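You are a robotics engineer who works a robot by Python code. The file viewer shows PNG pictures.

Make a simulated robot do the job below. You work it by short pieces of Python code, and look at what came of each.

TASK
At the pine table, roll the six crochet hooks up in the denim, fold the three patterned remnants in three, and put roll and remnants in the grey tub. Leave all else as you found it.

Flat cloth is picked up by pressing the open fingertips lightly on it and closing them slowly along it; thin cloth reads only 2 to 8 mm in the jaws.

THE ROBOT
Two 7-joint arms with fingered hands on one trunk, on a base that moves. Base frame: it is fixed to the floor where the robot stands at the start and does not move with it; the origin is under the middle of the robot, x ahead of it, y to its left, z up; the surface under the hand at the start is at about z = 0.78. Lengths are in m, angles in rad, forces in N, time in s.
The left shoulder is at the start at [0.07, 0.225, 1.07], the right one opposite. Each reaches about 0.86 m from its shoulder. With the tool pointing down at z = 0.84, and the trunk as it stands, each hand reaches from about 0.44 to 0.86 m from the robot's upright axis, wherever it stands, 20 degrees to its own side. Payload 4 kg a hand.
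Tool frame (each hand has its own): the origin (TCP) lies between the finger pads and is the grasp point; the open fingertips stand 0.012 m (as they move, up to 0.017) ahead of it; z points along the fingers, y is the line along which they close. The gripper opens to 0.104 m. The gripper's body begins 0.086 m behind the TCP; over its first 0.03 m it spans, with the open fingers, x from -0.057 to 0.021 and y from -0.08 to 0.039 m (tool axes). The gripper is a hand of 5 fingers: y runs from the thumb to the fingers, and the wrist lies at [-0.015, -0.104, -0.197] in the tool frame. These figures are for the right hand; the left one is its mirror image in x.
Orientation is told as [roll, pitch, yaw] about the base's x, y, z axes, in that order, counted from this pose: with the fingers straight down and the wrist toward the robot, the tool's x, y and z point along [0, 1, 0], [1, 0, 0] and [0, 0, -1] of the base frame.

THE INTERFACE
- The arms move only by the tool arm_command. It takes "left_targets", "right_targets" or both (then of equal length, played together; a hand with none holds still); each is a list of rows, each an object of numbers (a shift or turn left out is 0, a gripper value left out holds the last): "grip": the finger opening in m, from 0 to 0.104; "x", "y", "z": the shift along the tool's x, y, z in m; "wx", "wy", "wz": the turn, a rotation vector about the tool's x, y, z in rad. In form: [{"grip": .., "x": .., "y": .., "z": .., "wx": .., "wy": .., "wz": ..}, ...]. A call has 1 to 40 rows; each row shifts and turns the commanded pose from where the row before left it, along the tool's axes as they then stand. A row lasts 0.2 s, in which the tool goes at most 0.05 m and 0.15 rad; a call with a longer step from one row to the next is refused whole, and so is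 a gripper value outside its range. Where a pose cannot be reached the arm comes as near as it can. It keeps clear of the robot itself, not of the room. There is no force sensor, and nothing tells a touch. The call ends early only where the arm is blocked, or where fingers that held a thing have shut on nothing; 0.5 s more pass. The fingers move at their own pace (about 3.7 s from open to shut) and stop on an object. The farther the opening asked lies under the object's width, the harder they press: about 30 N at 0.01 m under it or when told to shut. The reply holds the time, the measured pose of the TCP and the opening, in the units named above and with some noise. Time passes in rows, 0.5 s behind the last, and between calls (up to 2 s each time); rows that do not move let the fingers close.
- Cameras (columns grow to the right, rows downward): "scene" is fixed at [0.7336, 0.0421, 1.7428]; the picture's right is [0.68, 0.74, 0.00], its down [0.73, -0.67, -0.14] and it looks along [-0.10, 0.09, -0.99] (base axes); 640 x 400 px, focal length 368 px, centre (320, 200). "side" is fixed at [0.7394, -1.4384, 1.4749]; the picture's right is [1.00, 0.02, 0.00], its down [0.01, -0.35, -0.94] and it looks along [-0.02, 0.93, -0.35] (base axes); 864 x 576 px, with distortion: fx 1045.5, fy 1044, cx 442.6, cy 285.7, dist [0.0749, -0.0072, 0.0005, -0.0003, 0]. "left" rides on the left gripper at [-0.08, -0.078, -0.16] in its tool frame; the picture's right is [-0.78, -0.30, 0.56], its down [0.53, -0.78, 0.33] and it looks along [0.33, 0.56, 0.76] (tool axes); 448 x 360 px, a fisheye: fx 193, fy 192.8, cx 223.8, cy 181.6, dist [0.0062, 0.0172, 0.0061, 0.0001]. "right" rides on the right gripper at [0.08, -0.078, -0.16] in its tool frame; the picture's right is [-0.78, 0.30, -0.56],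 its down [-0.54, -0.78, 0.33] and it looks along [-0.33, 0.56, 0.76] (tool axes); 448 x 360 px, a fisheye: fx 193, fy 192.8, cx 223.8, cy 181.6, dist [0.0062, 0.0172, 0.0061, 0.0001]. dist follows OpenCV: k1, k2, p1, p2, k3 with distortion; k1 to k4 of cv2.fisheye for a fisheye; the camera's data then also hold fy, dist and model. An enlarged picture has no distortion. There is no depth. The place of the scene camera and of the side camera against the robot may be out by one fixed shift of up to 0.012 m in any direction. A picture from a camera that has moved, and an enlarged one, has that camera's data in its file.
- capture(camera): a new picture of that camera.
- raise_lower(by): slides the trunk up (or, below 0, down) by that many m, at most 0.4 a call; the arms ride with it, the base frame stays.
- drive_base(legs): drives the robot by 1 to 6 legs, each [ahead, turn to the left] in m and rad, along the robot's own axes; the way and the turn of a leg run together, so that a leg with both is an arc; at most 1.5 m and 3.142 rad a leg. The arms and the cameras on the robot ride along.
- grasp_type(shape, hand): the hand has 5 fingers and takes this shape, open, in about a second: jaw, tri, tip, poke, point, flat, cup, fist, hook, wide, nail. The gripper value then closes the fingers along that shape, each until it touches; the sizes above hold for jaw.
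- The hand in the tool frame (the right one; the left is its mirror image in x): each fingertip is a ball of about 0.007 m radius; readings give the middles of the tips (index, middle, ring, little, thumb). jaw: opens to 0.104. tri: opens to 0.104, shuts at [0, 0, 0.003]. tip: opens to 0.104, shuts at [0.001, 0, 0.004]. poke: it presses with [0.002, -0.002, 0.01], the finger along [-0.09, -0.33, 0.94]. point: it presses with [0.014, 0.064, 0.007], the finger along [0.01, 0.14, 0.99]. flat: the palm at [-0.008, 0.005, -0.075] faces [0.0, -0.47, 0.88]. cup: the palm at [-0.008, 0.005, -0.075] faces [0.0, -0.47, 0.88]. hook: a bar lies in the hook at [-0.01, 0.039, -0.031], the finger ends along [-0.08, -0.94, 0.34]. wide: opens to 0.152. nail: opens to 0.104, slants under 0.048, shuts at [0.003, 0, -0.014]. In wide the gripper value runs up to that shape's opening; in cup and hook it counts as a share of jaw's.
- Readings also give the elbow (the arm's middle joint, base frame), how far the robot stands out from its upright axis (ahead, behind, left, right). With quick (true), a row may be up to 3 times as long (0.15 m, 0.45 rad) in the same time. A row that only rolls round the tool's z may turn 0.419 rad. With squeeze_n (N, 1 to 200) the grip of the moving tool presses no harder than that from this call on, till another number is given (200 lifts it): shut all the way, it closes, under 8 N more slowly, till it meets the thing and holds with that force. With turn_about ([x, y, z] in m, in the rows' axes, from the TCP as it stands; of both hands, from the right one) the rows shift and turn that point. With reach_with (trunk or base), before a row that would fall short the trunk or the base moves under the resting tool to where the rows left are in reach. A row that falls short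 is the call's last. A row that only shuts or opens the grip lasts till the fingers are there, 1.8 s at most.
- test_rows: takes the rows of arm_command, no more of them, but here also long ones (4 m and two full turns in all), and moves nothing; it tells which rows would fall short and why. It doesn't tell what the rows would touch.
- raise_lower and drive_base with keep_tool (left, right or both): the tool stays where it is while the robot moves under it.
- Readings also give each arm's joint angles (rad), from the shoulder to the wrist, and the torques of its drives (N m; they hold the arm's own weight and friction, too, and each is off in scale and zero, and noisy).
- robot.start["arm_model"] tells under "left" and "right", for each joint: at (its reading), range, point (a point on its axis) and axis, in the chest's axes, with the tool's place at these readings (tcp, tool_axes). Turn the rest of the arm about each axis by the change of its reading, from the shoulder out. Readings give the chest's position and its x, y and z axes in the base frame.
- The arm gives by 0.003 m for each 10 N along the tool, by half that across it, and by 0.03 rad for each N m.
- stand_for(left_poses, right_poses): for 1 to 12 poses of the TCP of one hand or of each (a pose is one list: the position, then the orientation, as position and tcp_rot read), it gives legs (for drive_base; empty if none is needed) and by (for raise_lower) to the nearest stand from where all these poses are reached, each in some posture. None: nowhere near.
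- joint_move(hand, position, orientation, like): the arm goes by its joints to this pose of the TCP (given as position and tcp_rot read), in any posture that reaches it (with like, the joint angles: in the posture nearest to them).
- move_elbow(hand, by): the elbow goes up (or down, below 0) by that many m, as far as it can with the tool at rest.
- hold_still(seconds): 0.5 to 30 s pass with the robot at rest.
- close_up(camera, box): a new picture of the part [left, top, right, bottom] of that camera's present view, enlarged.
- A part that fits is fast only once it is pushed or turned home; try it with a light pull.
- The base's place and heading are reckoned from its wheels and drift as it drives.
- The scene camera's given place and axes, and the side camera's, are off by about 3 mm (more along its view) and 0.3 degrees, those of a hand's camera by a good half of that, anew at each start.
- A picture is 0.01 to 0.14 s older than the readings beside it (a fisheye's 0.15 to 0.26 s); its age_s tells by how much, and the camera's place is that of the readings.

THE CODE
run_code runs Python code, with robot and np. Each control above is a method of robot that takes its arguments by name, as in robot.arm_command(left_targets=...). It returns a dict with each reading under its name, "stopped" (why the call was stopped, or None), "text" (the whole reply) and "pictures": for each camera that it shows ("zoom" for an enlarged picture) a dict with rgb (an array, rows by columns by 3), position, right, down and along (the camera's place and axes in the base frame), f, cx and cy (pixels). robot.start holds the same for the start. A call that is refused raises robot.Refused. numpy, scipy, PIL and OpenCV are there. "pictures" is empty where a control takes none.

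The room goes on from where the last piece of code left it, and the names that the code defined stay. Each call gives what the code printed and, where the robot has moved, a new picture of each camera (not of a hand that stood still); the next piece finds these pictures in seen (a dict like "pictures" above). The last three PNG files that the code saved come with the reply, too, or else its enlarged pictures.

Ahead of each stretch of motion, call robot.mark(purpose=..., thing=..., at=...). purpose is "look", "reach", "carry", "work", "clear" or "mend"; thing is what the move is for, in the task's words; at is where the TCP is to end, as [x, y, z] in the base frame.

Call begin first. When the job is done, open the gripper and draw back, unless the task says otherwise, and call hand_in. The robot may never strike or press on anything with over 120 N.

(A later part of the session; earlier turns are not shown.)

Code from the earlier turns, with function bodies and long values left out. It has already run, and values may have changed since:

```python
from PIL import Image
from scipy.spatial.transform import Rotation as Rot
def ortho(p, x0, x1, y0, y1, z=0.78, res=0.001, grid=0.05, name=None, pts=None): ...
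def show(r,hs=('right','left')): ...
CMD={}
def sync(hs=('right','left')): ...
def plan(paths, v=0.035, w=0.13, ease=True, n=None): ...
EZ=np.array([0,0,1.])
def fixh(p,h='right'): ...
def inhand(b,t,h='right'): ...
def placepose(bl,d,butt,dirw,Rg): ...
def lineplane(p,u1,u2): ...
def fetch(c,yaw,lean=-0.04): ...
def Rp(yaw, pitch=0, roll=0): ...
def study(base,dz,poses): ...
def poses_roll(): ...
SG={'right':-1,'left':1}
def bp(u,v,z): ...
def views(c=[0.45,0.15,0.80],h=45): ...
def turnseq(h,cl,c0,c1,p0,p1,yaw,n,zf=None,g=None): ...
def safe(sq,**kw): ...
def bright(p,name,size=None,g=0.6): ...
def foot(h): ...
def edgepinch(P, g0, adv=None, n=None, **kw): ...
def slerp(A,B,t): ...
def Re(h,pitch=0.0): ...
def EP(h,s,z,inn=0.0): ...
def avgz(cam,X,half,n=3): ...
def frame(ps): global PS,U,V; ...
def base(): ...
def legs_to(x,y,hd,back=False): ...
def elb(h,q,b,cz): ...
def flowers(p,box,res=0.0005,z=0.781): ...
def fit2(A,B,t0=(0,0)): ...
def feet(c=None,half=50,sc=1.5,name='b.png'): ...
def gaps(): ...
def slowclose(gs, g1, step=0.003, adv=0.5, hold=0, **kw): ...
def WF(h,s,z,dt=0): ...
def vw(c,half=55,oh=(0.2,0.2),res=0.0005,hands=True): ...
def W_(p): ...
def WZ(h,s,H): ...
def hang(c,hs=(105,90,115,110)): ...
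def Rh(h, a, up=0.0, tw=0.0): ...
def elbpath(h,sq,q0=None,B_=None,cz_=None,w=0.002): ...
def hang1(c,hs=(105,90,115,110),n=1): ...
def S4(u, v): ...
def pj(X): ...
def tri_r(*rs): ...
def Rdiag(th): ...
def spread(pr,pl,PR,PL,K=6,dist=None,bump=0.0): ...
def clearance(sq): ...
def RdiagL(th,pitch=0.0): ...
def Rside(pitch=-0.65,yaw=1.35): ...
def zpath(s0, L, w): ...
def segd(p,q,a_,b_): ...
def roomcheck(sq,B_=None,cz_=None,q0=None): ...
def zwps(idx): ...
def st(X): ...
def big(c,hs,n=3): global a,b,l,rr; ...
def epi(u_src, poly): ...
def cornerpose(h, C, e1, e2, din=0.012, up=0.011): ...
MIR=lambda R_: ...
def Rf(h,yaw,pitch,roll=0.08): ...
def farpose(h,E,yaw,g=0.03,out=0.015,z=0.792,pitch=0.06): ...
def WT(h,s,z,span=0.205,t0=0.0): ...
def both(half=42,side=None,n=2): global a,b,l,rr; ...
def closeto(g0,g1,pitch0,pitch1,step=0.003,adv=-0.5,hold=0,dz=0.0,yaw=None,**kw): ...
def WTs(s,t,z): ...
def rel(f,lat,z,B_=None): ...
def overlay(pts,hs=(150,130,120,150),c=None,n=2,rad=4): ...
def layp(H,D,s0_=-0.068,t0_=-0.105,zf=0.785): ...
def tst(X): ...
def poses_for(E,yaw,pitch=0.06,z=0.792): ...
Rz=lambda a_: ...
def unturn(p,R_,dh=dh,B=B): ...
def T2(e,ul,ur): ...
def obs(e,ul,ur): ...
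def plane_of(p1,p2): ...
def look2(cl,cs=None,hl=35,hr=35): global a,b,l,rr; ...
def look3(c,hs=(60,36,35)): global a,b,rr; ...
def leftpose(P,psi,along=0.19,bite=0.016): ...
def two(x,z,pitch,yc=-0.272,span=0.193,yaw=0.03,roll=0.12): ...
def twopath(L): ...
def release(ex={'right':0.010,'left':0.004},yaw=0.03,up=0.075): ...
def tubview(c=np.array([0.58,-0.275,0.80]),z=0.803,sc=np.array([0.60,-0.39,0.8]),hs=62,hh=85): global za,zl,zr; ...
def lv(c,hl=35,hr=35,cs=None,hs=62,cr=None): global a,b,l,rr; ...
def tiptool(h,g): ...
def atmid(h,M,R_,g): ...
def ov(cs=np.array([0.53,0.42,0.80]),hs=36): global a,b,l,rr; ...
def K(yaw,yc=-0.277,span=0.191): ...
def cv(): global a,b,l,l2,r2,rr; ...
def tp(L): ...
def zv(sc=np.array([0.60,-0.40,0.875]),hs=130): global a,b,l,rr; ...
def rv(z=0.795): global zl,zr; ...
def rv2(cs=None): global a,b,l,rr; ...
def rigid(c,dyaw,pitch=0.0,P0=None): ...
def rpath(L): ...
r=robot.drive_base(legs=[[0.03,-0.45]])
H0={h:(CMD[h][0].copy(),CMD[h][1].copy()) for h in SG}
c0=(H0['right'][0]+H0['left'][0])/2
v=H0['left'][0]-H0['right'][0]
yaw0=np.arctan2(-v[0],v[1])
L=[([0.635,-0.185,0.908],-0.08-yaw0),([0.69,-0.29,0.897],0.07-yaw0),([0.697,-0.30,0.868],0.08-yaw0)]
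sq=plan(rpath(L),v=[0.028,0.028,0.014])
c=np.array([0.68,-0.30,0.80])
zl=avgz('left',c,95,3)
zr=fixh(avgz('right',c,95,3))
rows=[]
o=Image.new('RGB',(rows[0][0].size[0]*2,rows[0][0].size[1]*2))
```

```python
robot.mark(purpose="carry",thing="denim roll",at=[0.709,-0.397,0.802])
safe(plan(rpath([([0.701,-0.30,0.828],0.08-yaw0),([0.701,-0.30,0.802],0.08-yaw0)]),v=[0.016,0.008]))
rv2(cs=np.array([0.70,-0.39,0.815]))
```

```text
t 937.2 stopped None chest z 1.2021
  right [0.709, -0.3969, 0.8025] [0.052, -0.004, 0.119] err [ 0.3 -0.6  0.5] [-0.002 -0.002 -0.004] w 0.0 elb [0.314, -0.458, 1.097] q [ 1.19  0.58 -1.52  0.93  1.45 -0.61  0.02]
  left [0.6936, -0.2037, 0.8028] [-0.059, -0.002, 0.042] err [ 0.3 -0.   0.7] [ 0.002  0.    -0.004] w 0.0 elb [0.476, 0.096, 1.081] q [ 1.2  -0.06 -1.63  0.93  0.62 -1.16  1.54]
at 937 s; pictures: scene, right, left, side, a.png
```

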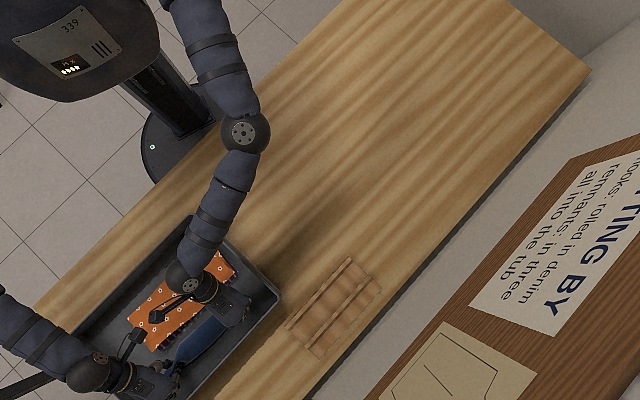

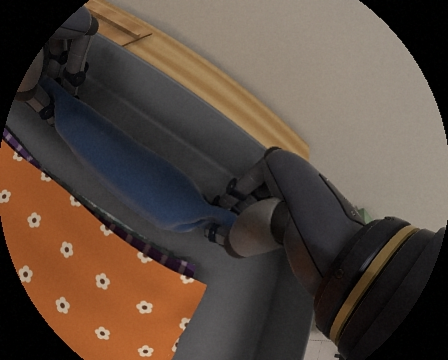

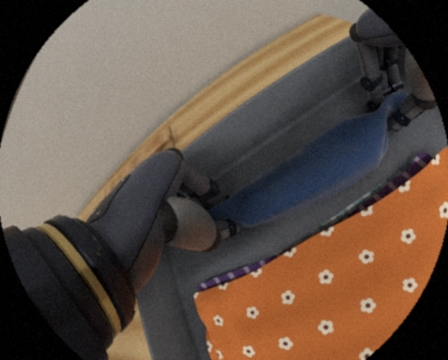

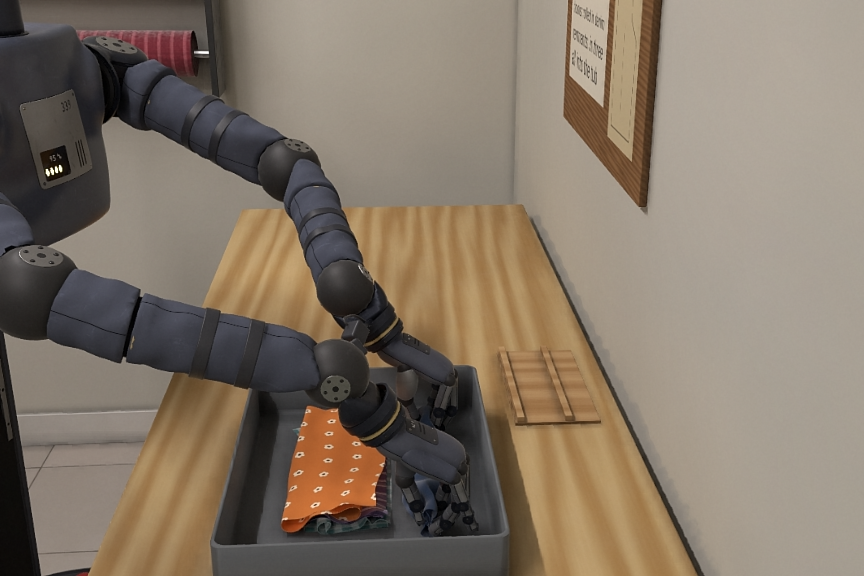

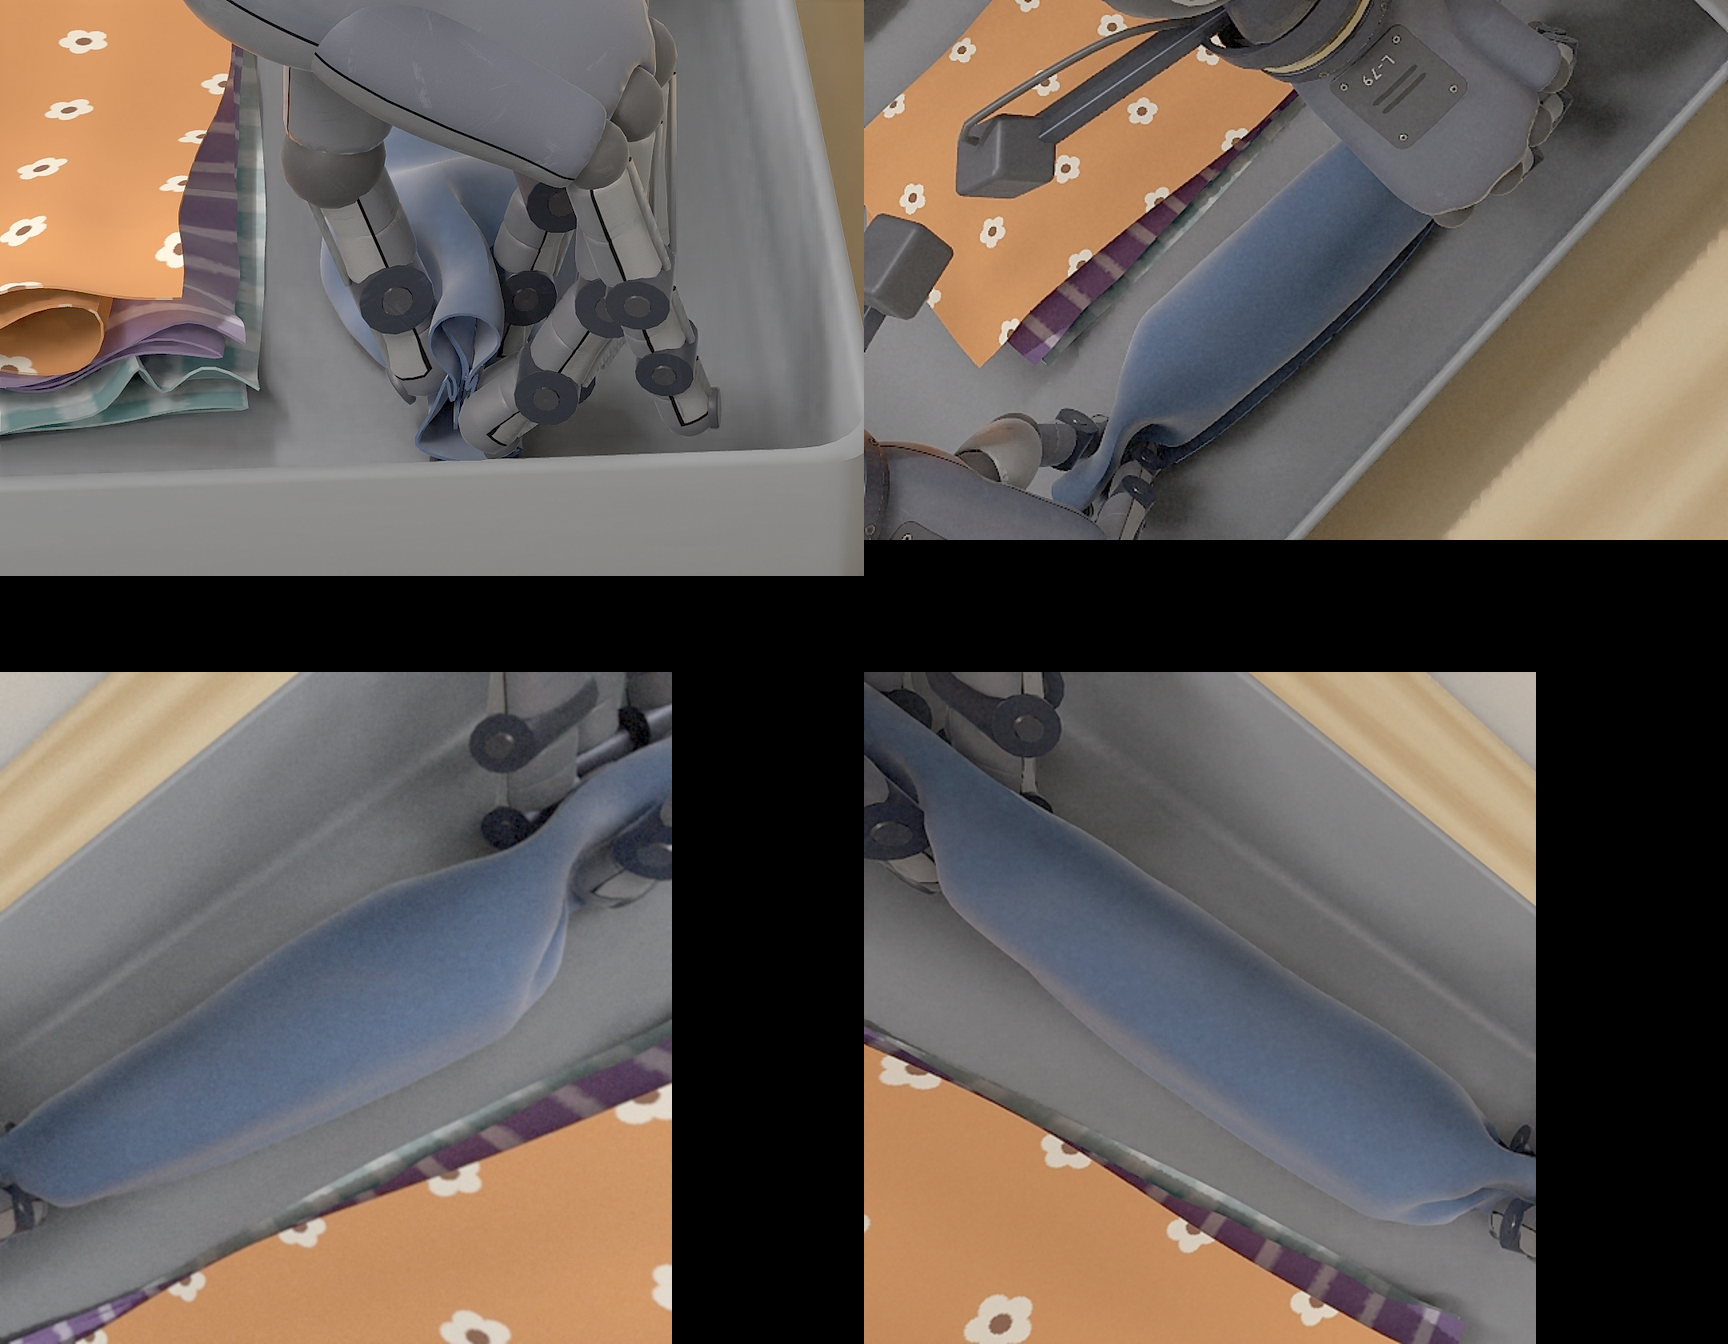

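```python
u=np.array([-np.sin(0.08),np.cos(0.08),0]);seq={}
for h in SG:
    p0,R_=CMD[h]
    seq[h]=[(p0+u*SG[h]*s+EZ*z,R_,g) for s,z,g in((0,0.001,0.016),(0,0.002,0.028),(0,0.002,0.038),(0.004,0.003,0.038),(0.011,0.005,0.038),(0.019,0.009,0.038),(0.025,0.017,0.038),(0.027,0.03,0.038),(0.027,0.05,0.038),(0.027,0.075,0.038),(0.027,0.09,0.038))]
robot.mark(purpose="clear",thing="denim roll",at=seq['right'][-1][0].tolist())
safe(seq)
rv2(cs=np.array([0.70,-0.39,0.815]))
c=np.array([0.70,-0.30,0.80]);zl=avgz('left',c,80,3);zr=fixh(avgz('right',c,80,3))
Is=[bright(dict(rgb=np.array(I)),None,I.size,0.6) for I in (ortho(zl,0.62,0.78,-0.47,-0.13,z=0.80,res=0.0003,grid=0.02),ortho(zr,0.62,0.78,-0.47,-0.13,z=0.80,res=0.0003,grid=0.02))]
o=Image.new('RGB',(Is[0].size[0],Is[0].size[1]*2));o.paste(Is[0],(0,0));o.paste(Is[1],(0,Is[0].size[1]));o.save('b.png')
```

```text
t 940.4 stopped None chest z 1.2019
  right [0.7105, -0.4241, 0.892] [0.051, -0.004, 0.119] err [-0.4 -0.8  0. ] [-0.003 -0.002 -0.004] w 0.0377 elb [0.304, -0.483, 1.14] q [ 1.33  0.68 -1.5   1.03  1.5  -0.76  0.01]
  left [0.6915, -0.176, 0.8923] [-0.059, -0.002, 0.042] err [0.4 0.7 0.2] [ 0.002  0.    -0.004] w 0.0383 elb [0.502, 0.143, 1.123] q [ 1.33  0.1  -1.57  1.23  0.7  -1.34  1.53]
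at 940 s; pictures: scene, right, left, side, a.png, b.png
```

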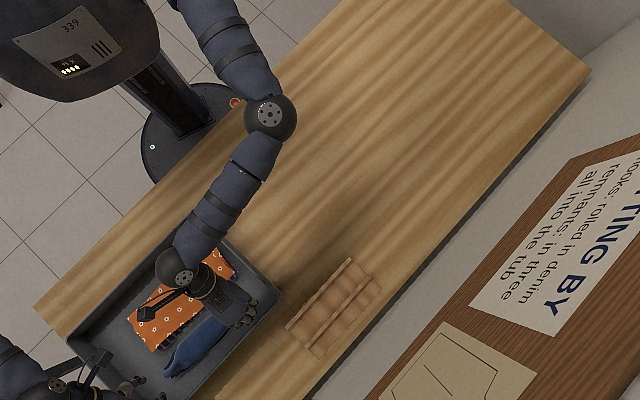

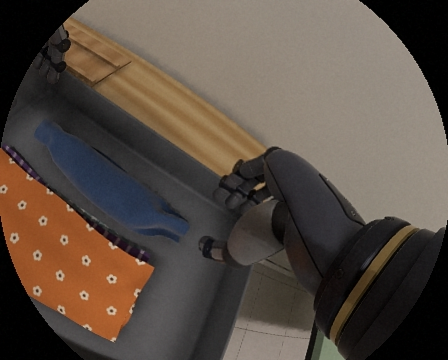

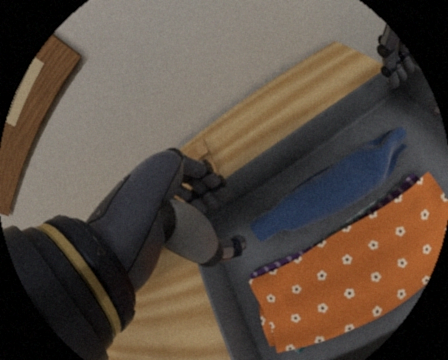

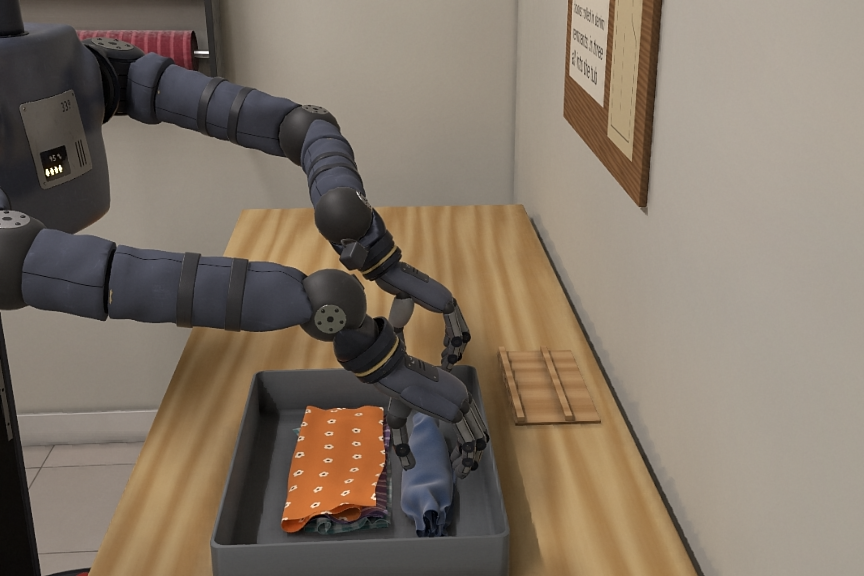

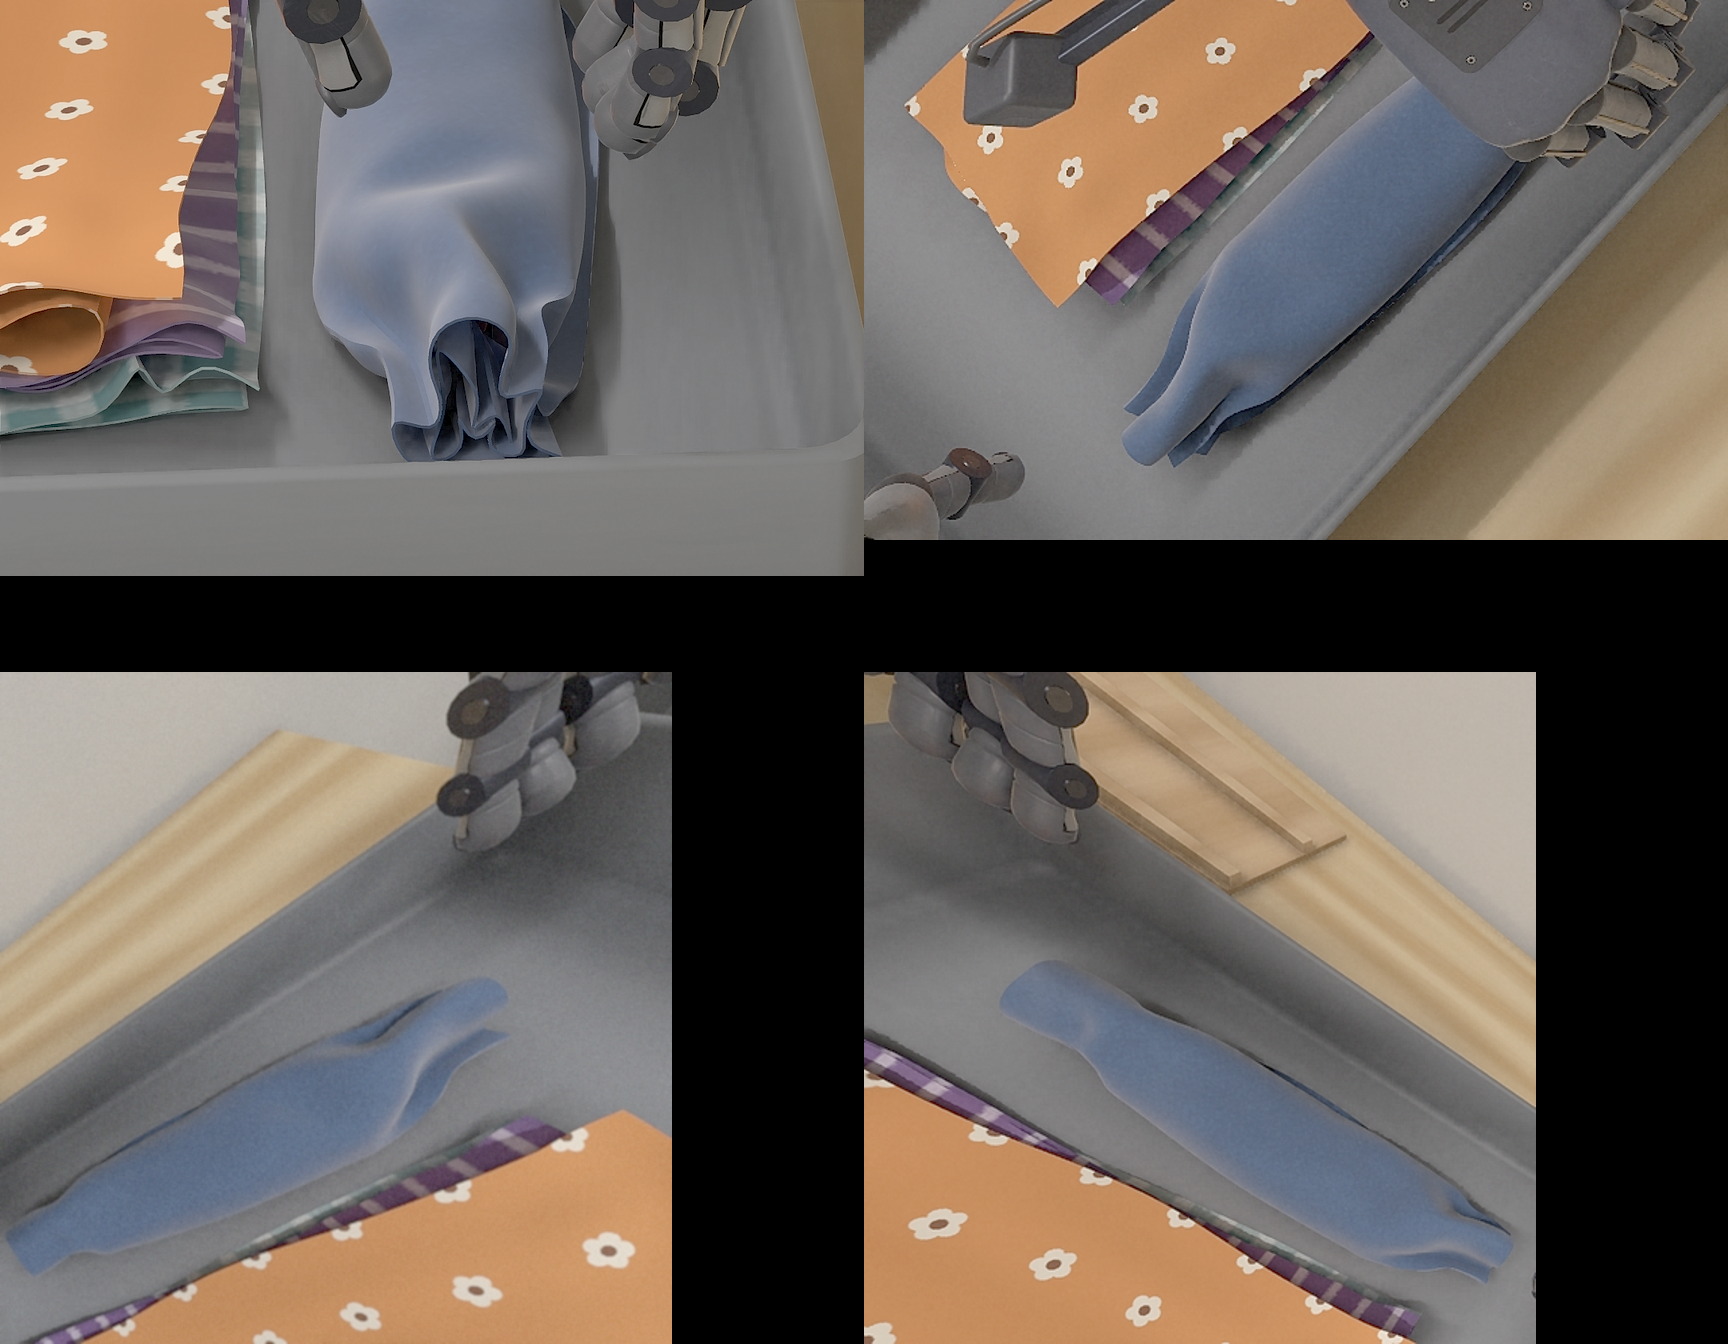

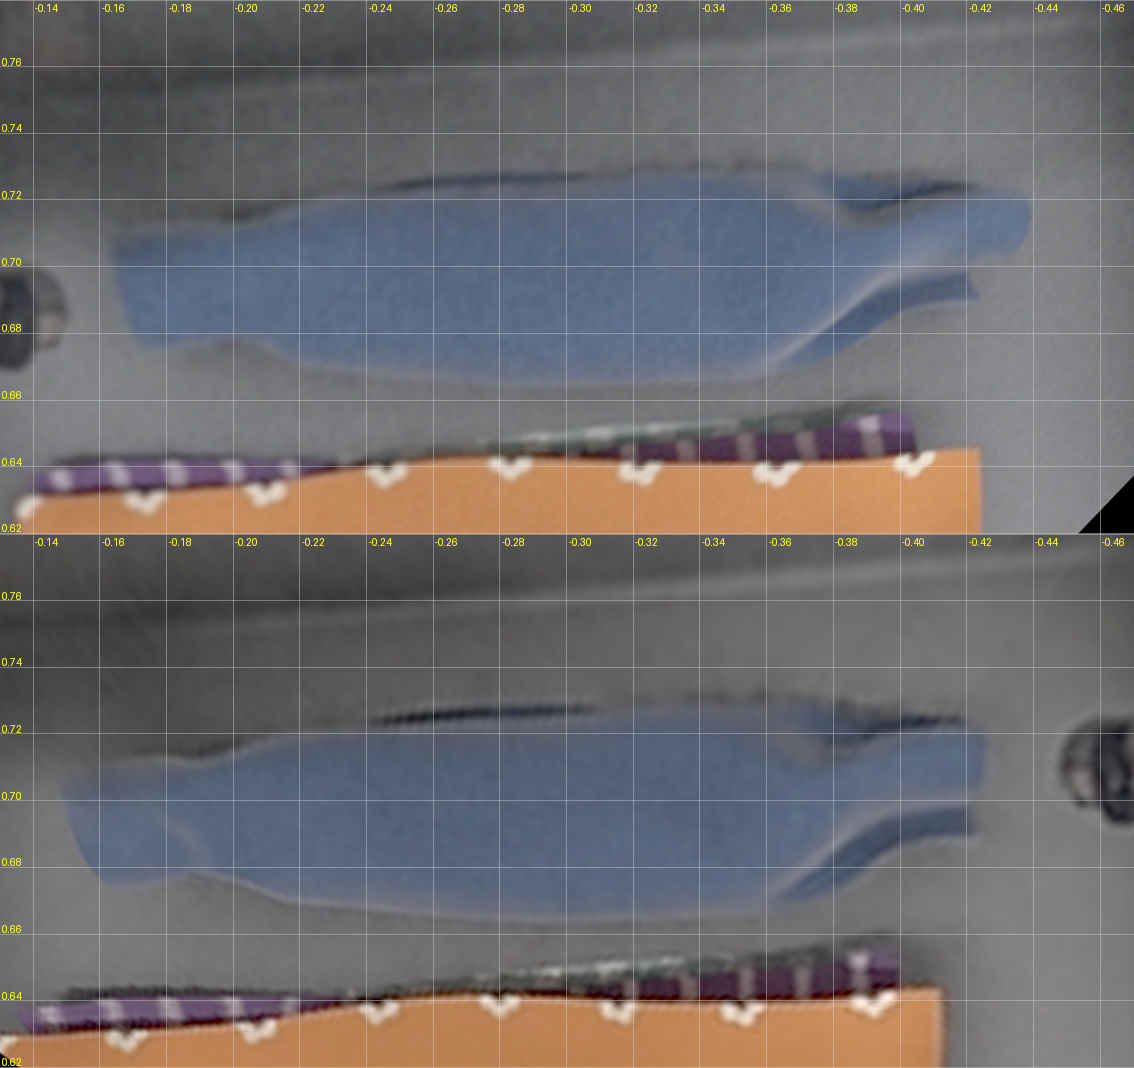

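```python
paths={'right':[(np.array([0.66,-0.44,0.96]),Rp(0.02,0,0.04),0.104),(np.array([0.46,-0.44,1.02]),Rp(-0.2,0,0),0.104)],
       'left':[(np.array([0.665,-0.12,0.96]),Rp(-0.02,0,-0.04),0.104),(np.array([0.55,0.09,1.02]),Rp(-0.2,0,0),0.104)]}
sq=plan(paths,v=0.03);print(clearance(sq).min());roomcheck(sq)
robot.mark(purpose="clear",thing="grey tub",at=[0.46,-0.44,1.02])
safe(sq)
b=W_(avgz('scene',np.array([0.62,-0.29,0.80]),85,5));a=W_(avgz('side',np.array([0.625,-0.33,0.81]),130,4))
bright(b,None,(1280,800),0.7).save('a.png');bright(a,None,(1296,864),0.7).save('b.png')
```

```text
0.122
right rim dist forearm/hand/cam [0.255 0.163 0.252] min z elbow/wrist/cam [1.146 1.1   1.068] ikerr 0.0 q end [ 1.55  1.45 -1.49  2.17  1.15 -1.14  0.8 ] elb [ 0.07 -0.57  1.2 ]
left rim dist forearm/hand/cam [0.253 0.162 0.252] min z elbow/wrist/cam [1.129 1.1   1.069] ikerr 0.0 q end [ 1.49  1.05 -1.42  2.37  0.97 -1.5   1.33] elb [0.42 0.43 1.19]
t 943.5 stopped None chest z 1.1993
  right [0.4604, -0.4408, 1.0207] [-0.002, -0.002, -0.199] err [ 0.4 -0.8  0.7] [-0.002 -0.002  0.001] w 0.1009 elb [0.075, -0.57, 1.2] q [ 1.56  1.45 -1.49  2.19  1.16 -1.15  0.8 ]
  left [0.5499, 0.0903, 1.0201] [0.0, -0.009, -0.197] err [-0.1  0.3  0.1] [-0.002 -0.009  0.003] w 0.1027 elb [0.419, 0.434, 1.193] q [ 1.52  1.07 -1.45  2.39  0.98 -1.49  1.35]
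at 943 s; pictures: scene, right, left, side, a.png, b.png
```

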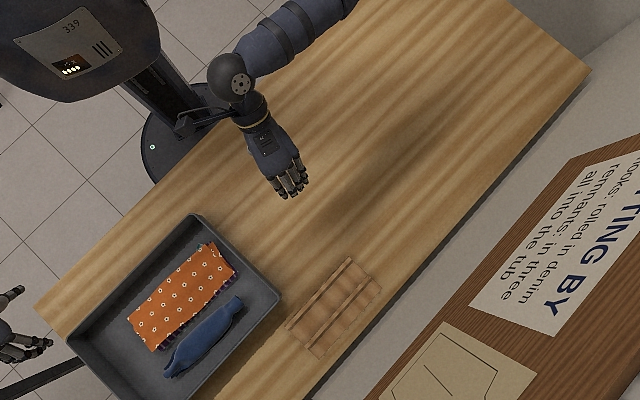

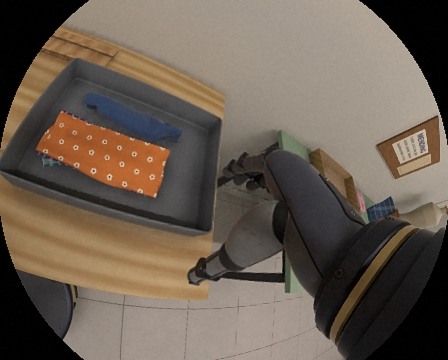

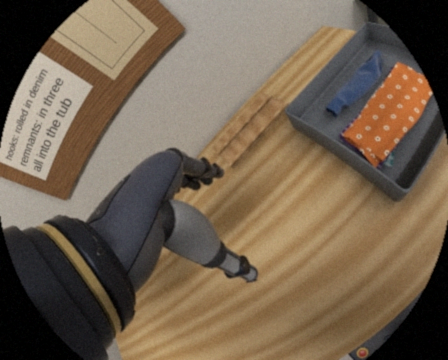

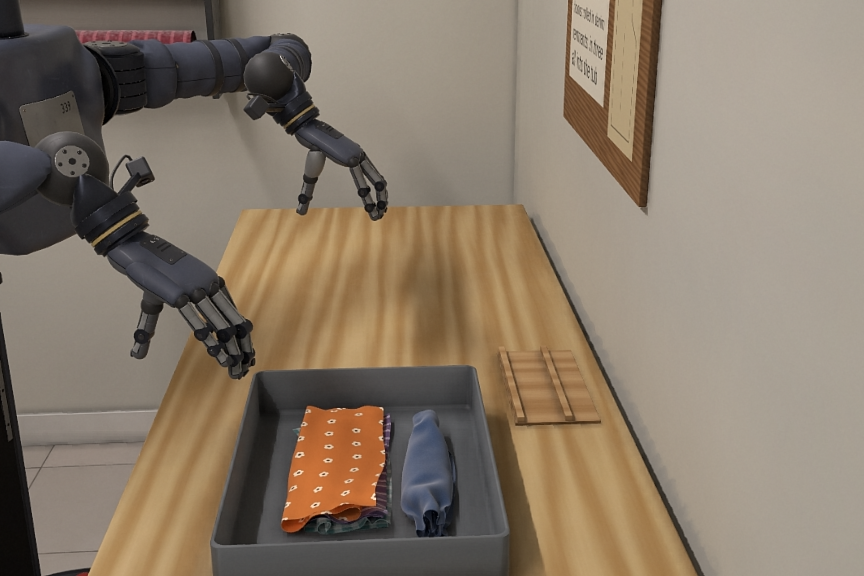

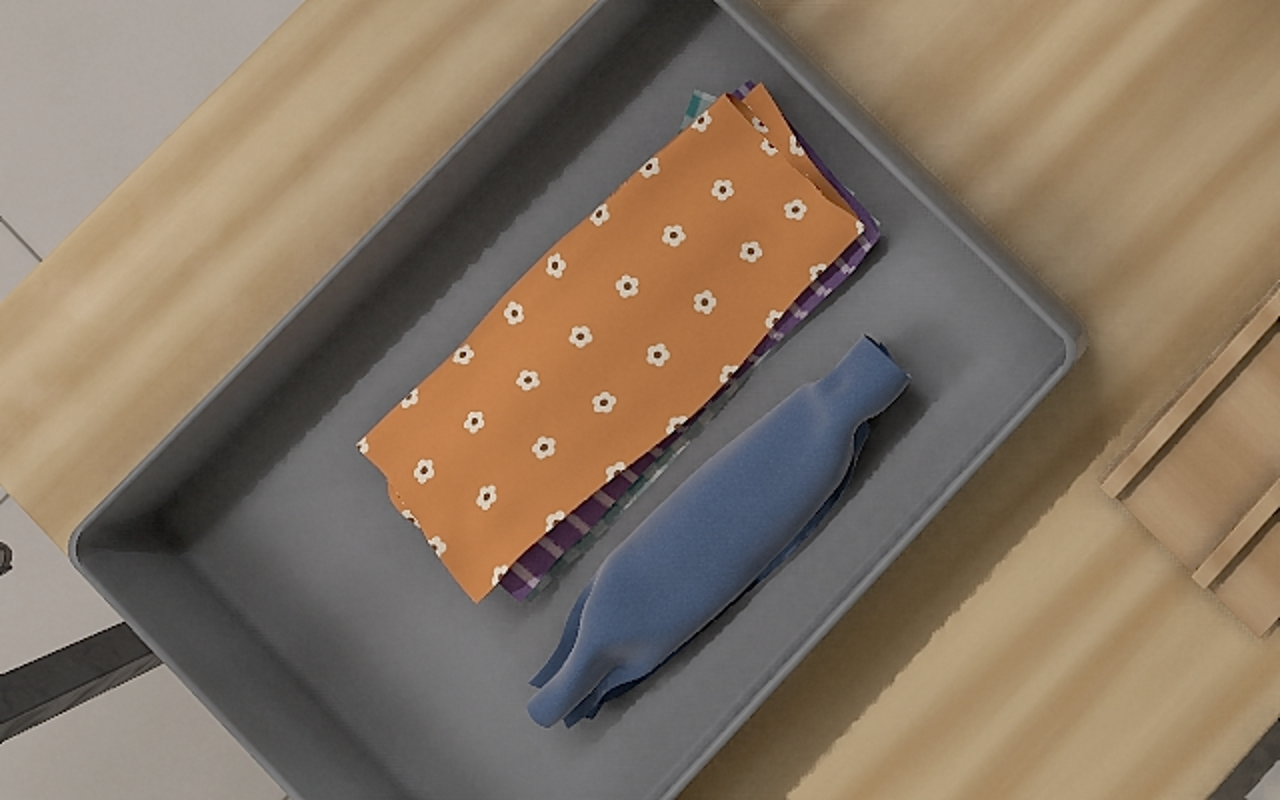

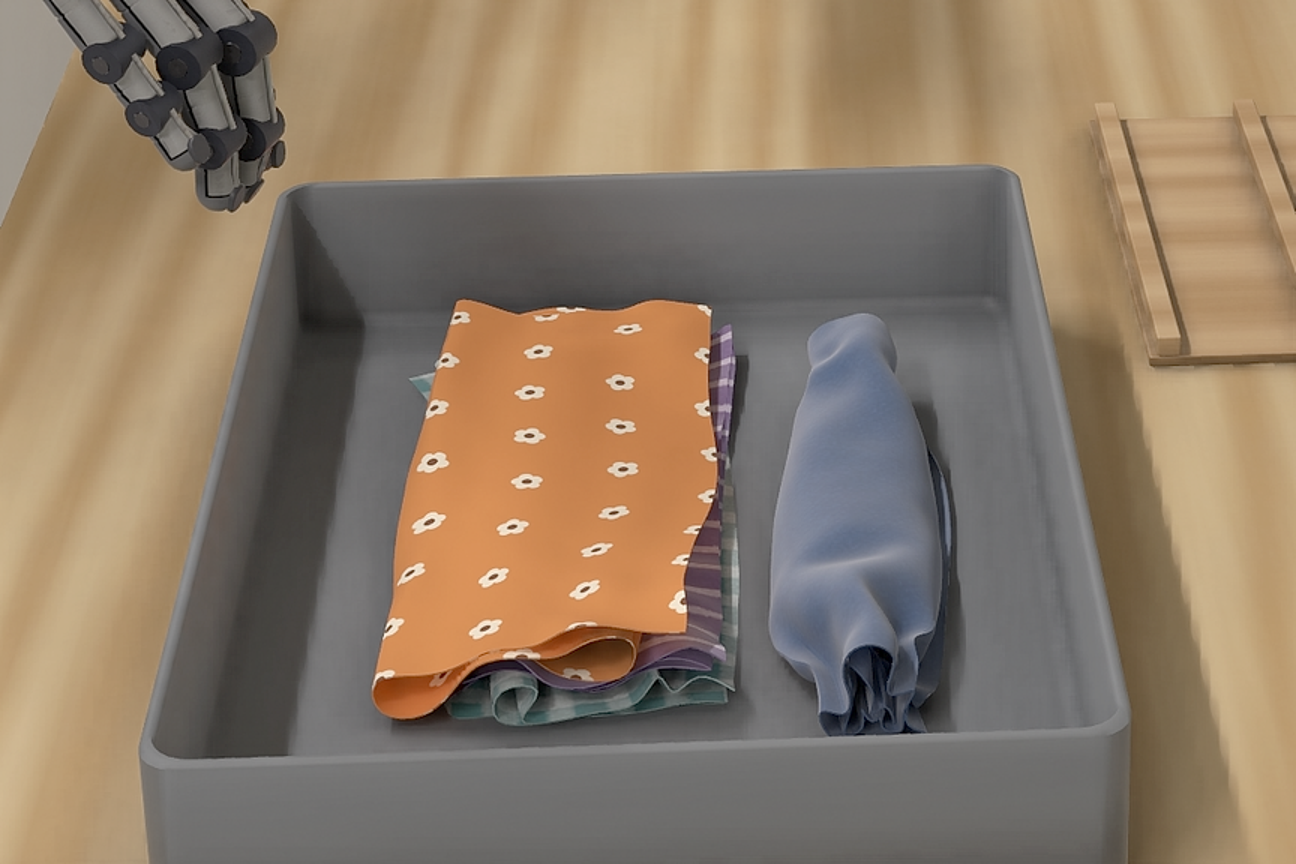

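```python
s0=robot.start['pictures']
A=Image.fromarray(np.uint8(s0['scene']['rgb']));Bn=Image.fromarray(np.uint8(robot.capture(camera='scene')['pictures']['scene']['rgb']))
C=Image.fromarray(np.uint8(s0['side']['rgb']));Dn=Image.fromarray(np.uint8(robot.capture(camera='side')['pictures']['side']['rgb']))
o=Image.new('RGB',(1728,1116));o.paste(A.resize((864,540)),(0,0));o.paste(Bn.resize((864,540)),(864,0));o.paste(C,(0,540));o.paste(Dn,(864,540));o.save('a.png')
```

```text
at 943 s; pictures: a.png
```

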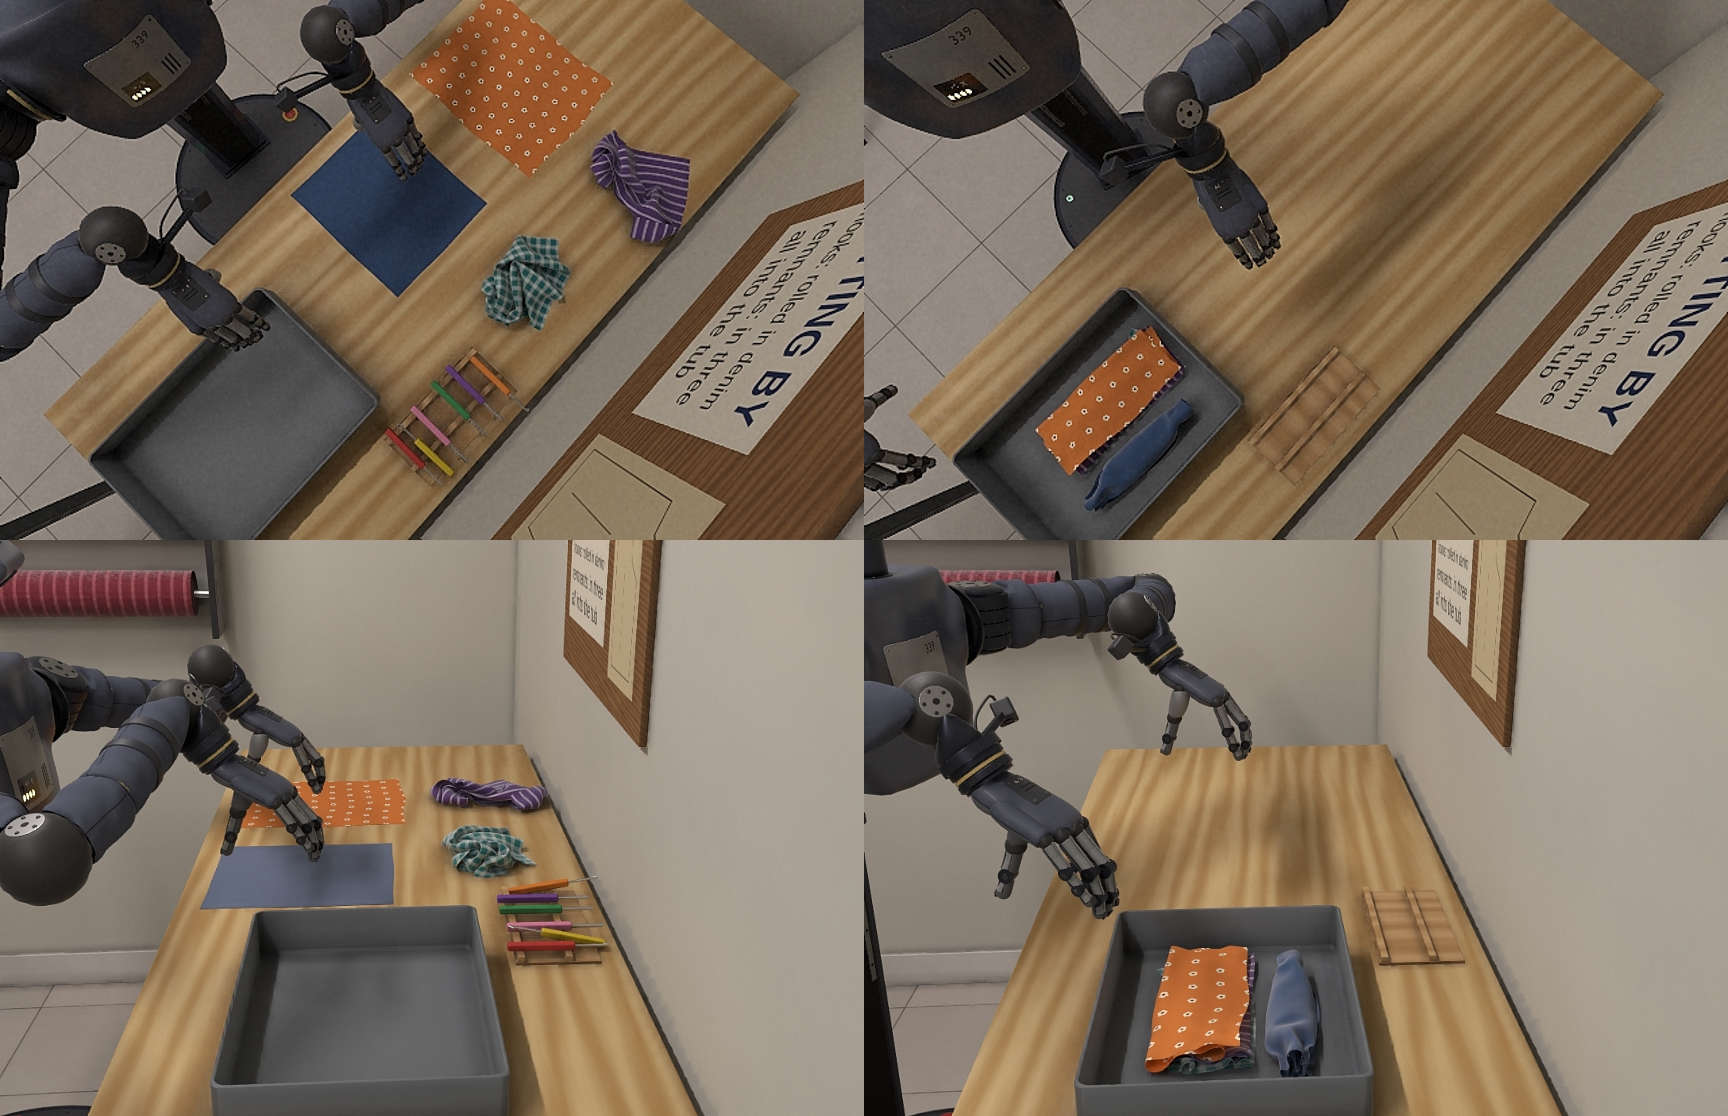

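Request:
hand_in()

```text
Handed in.
```

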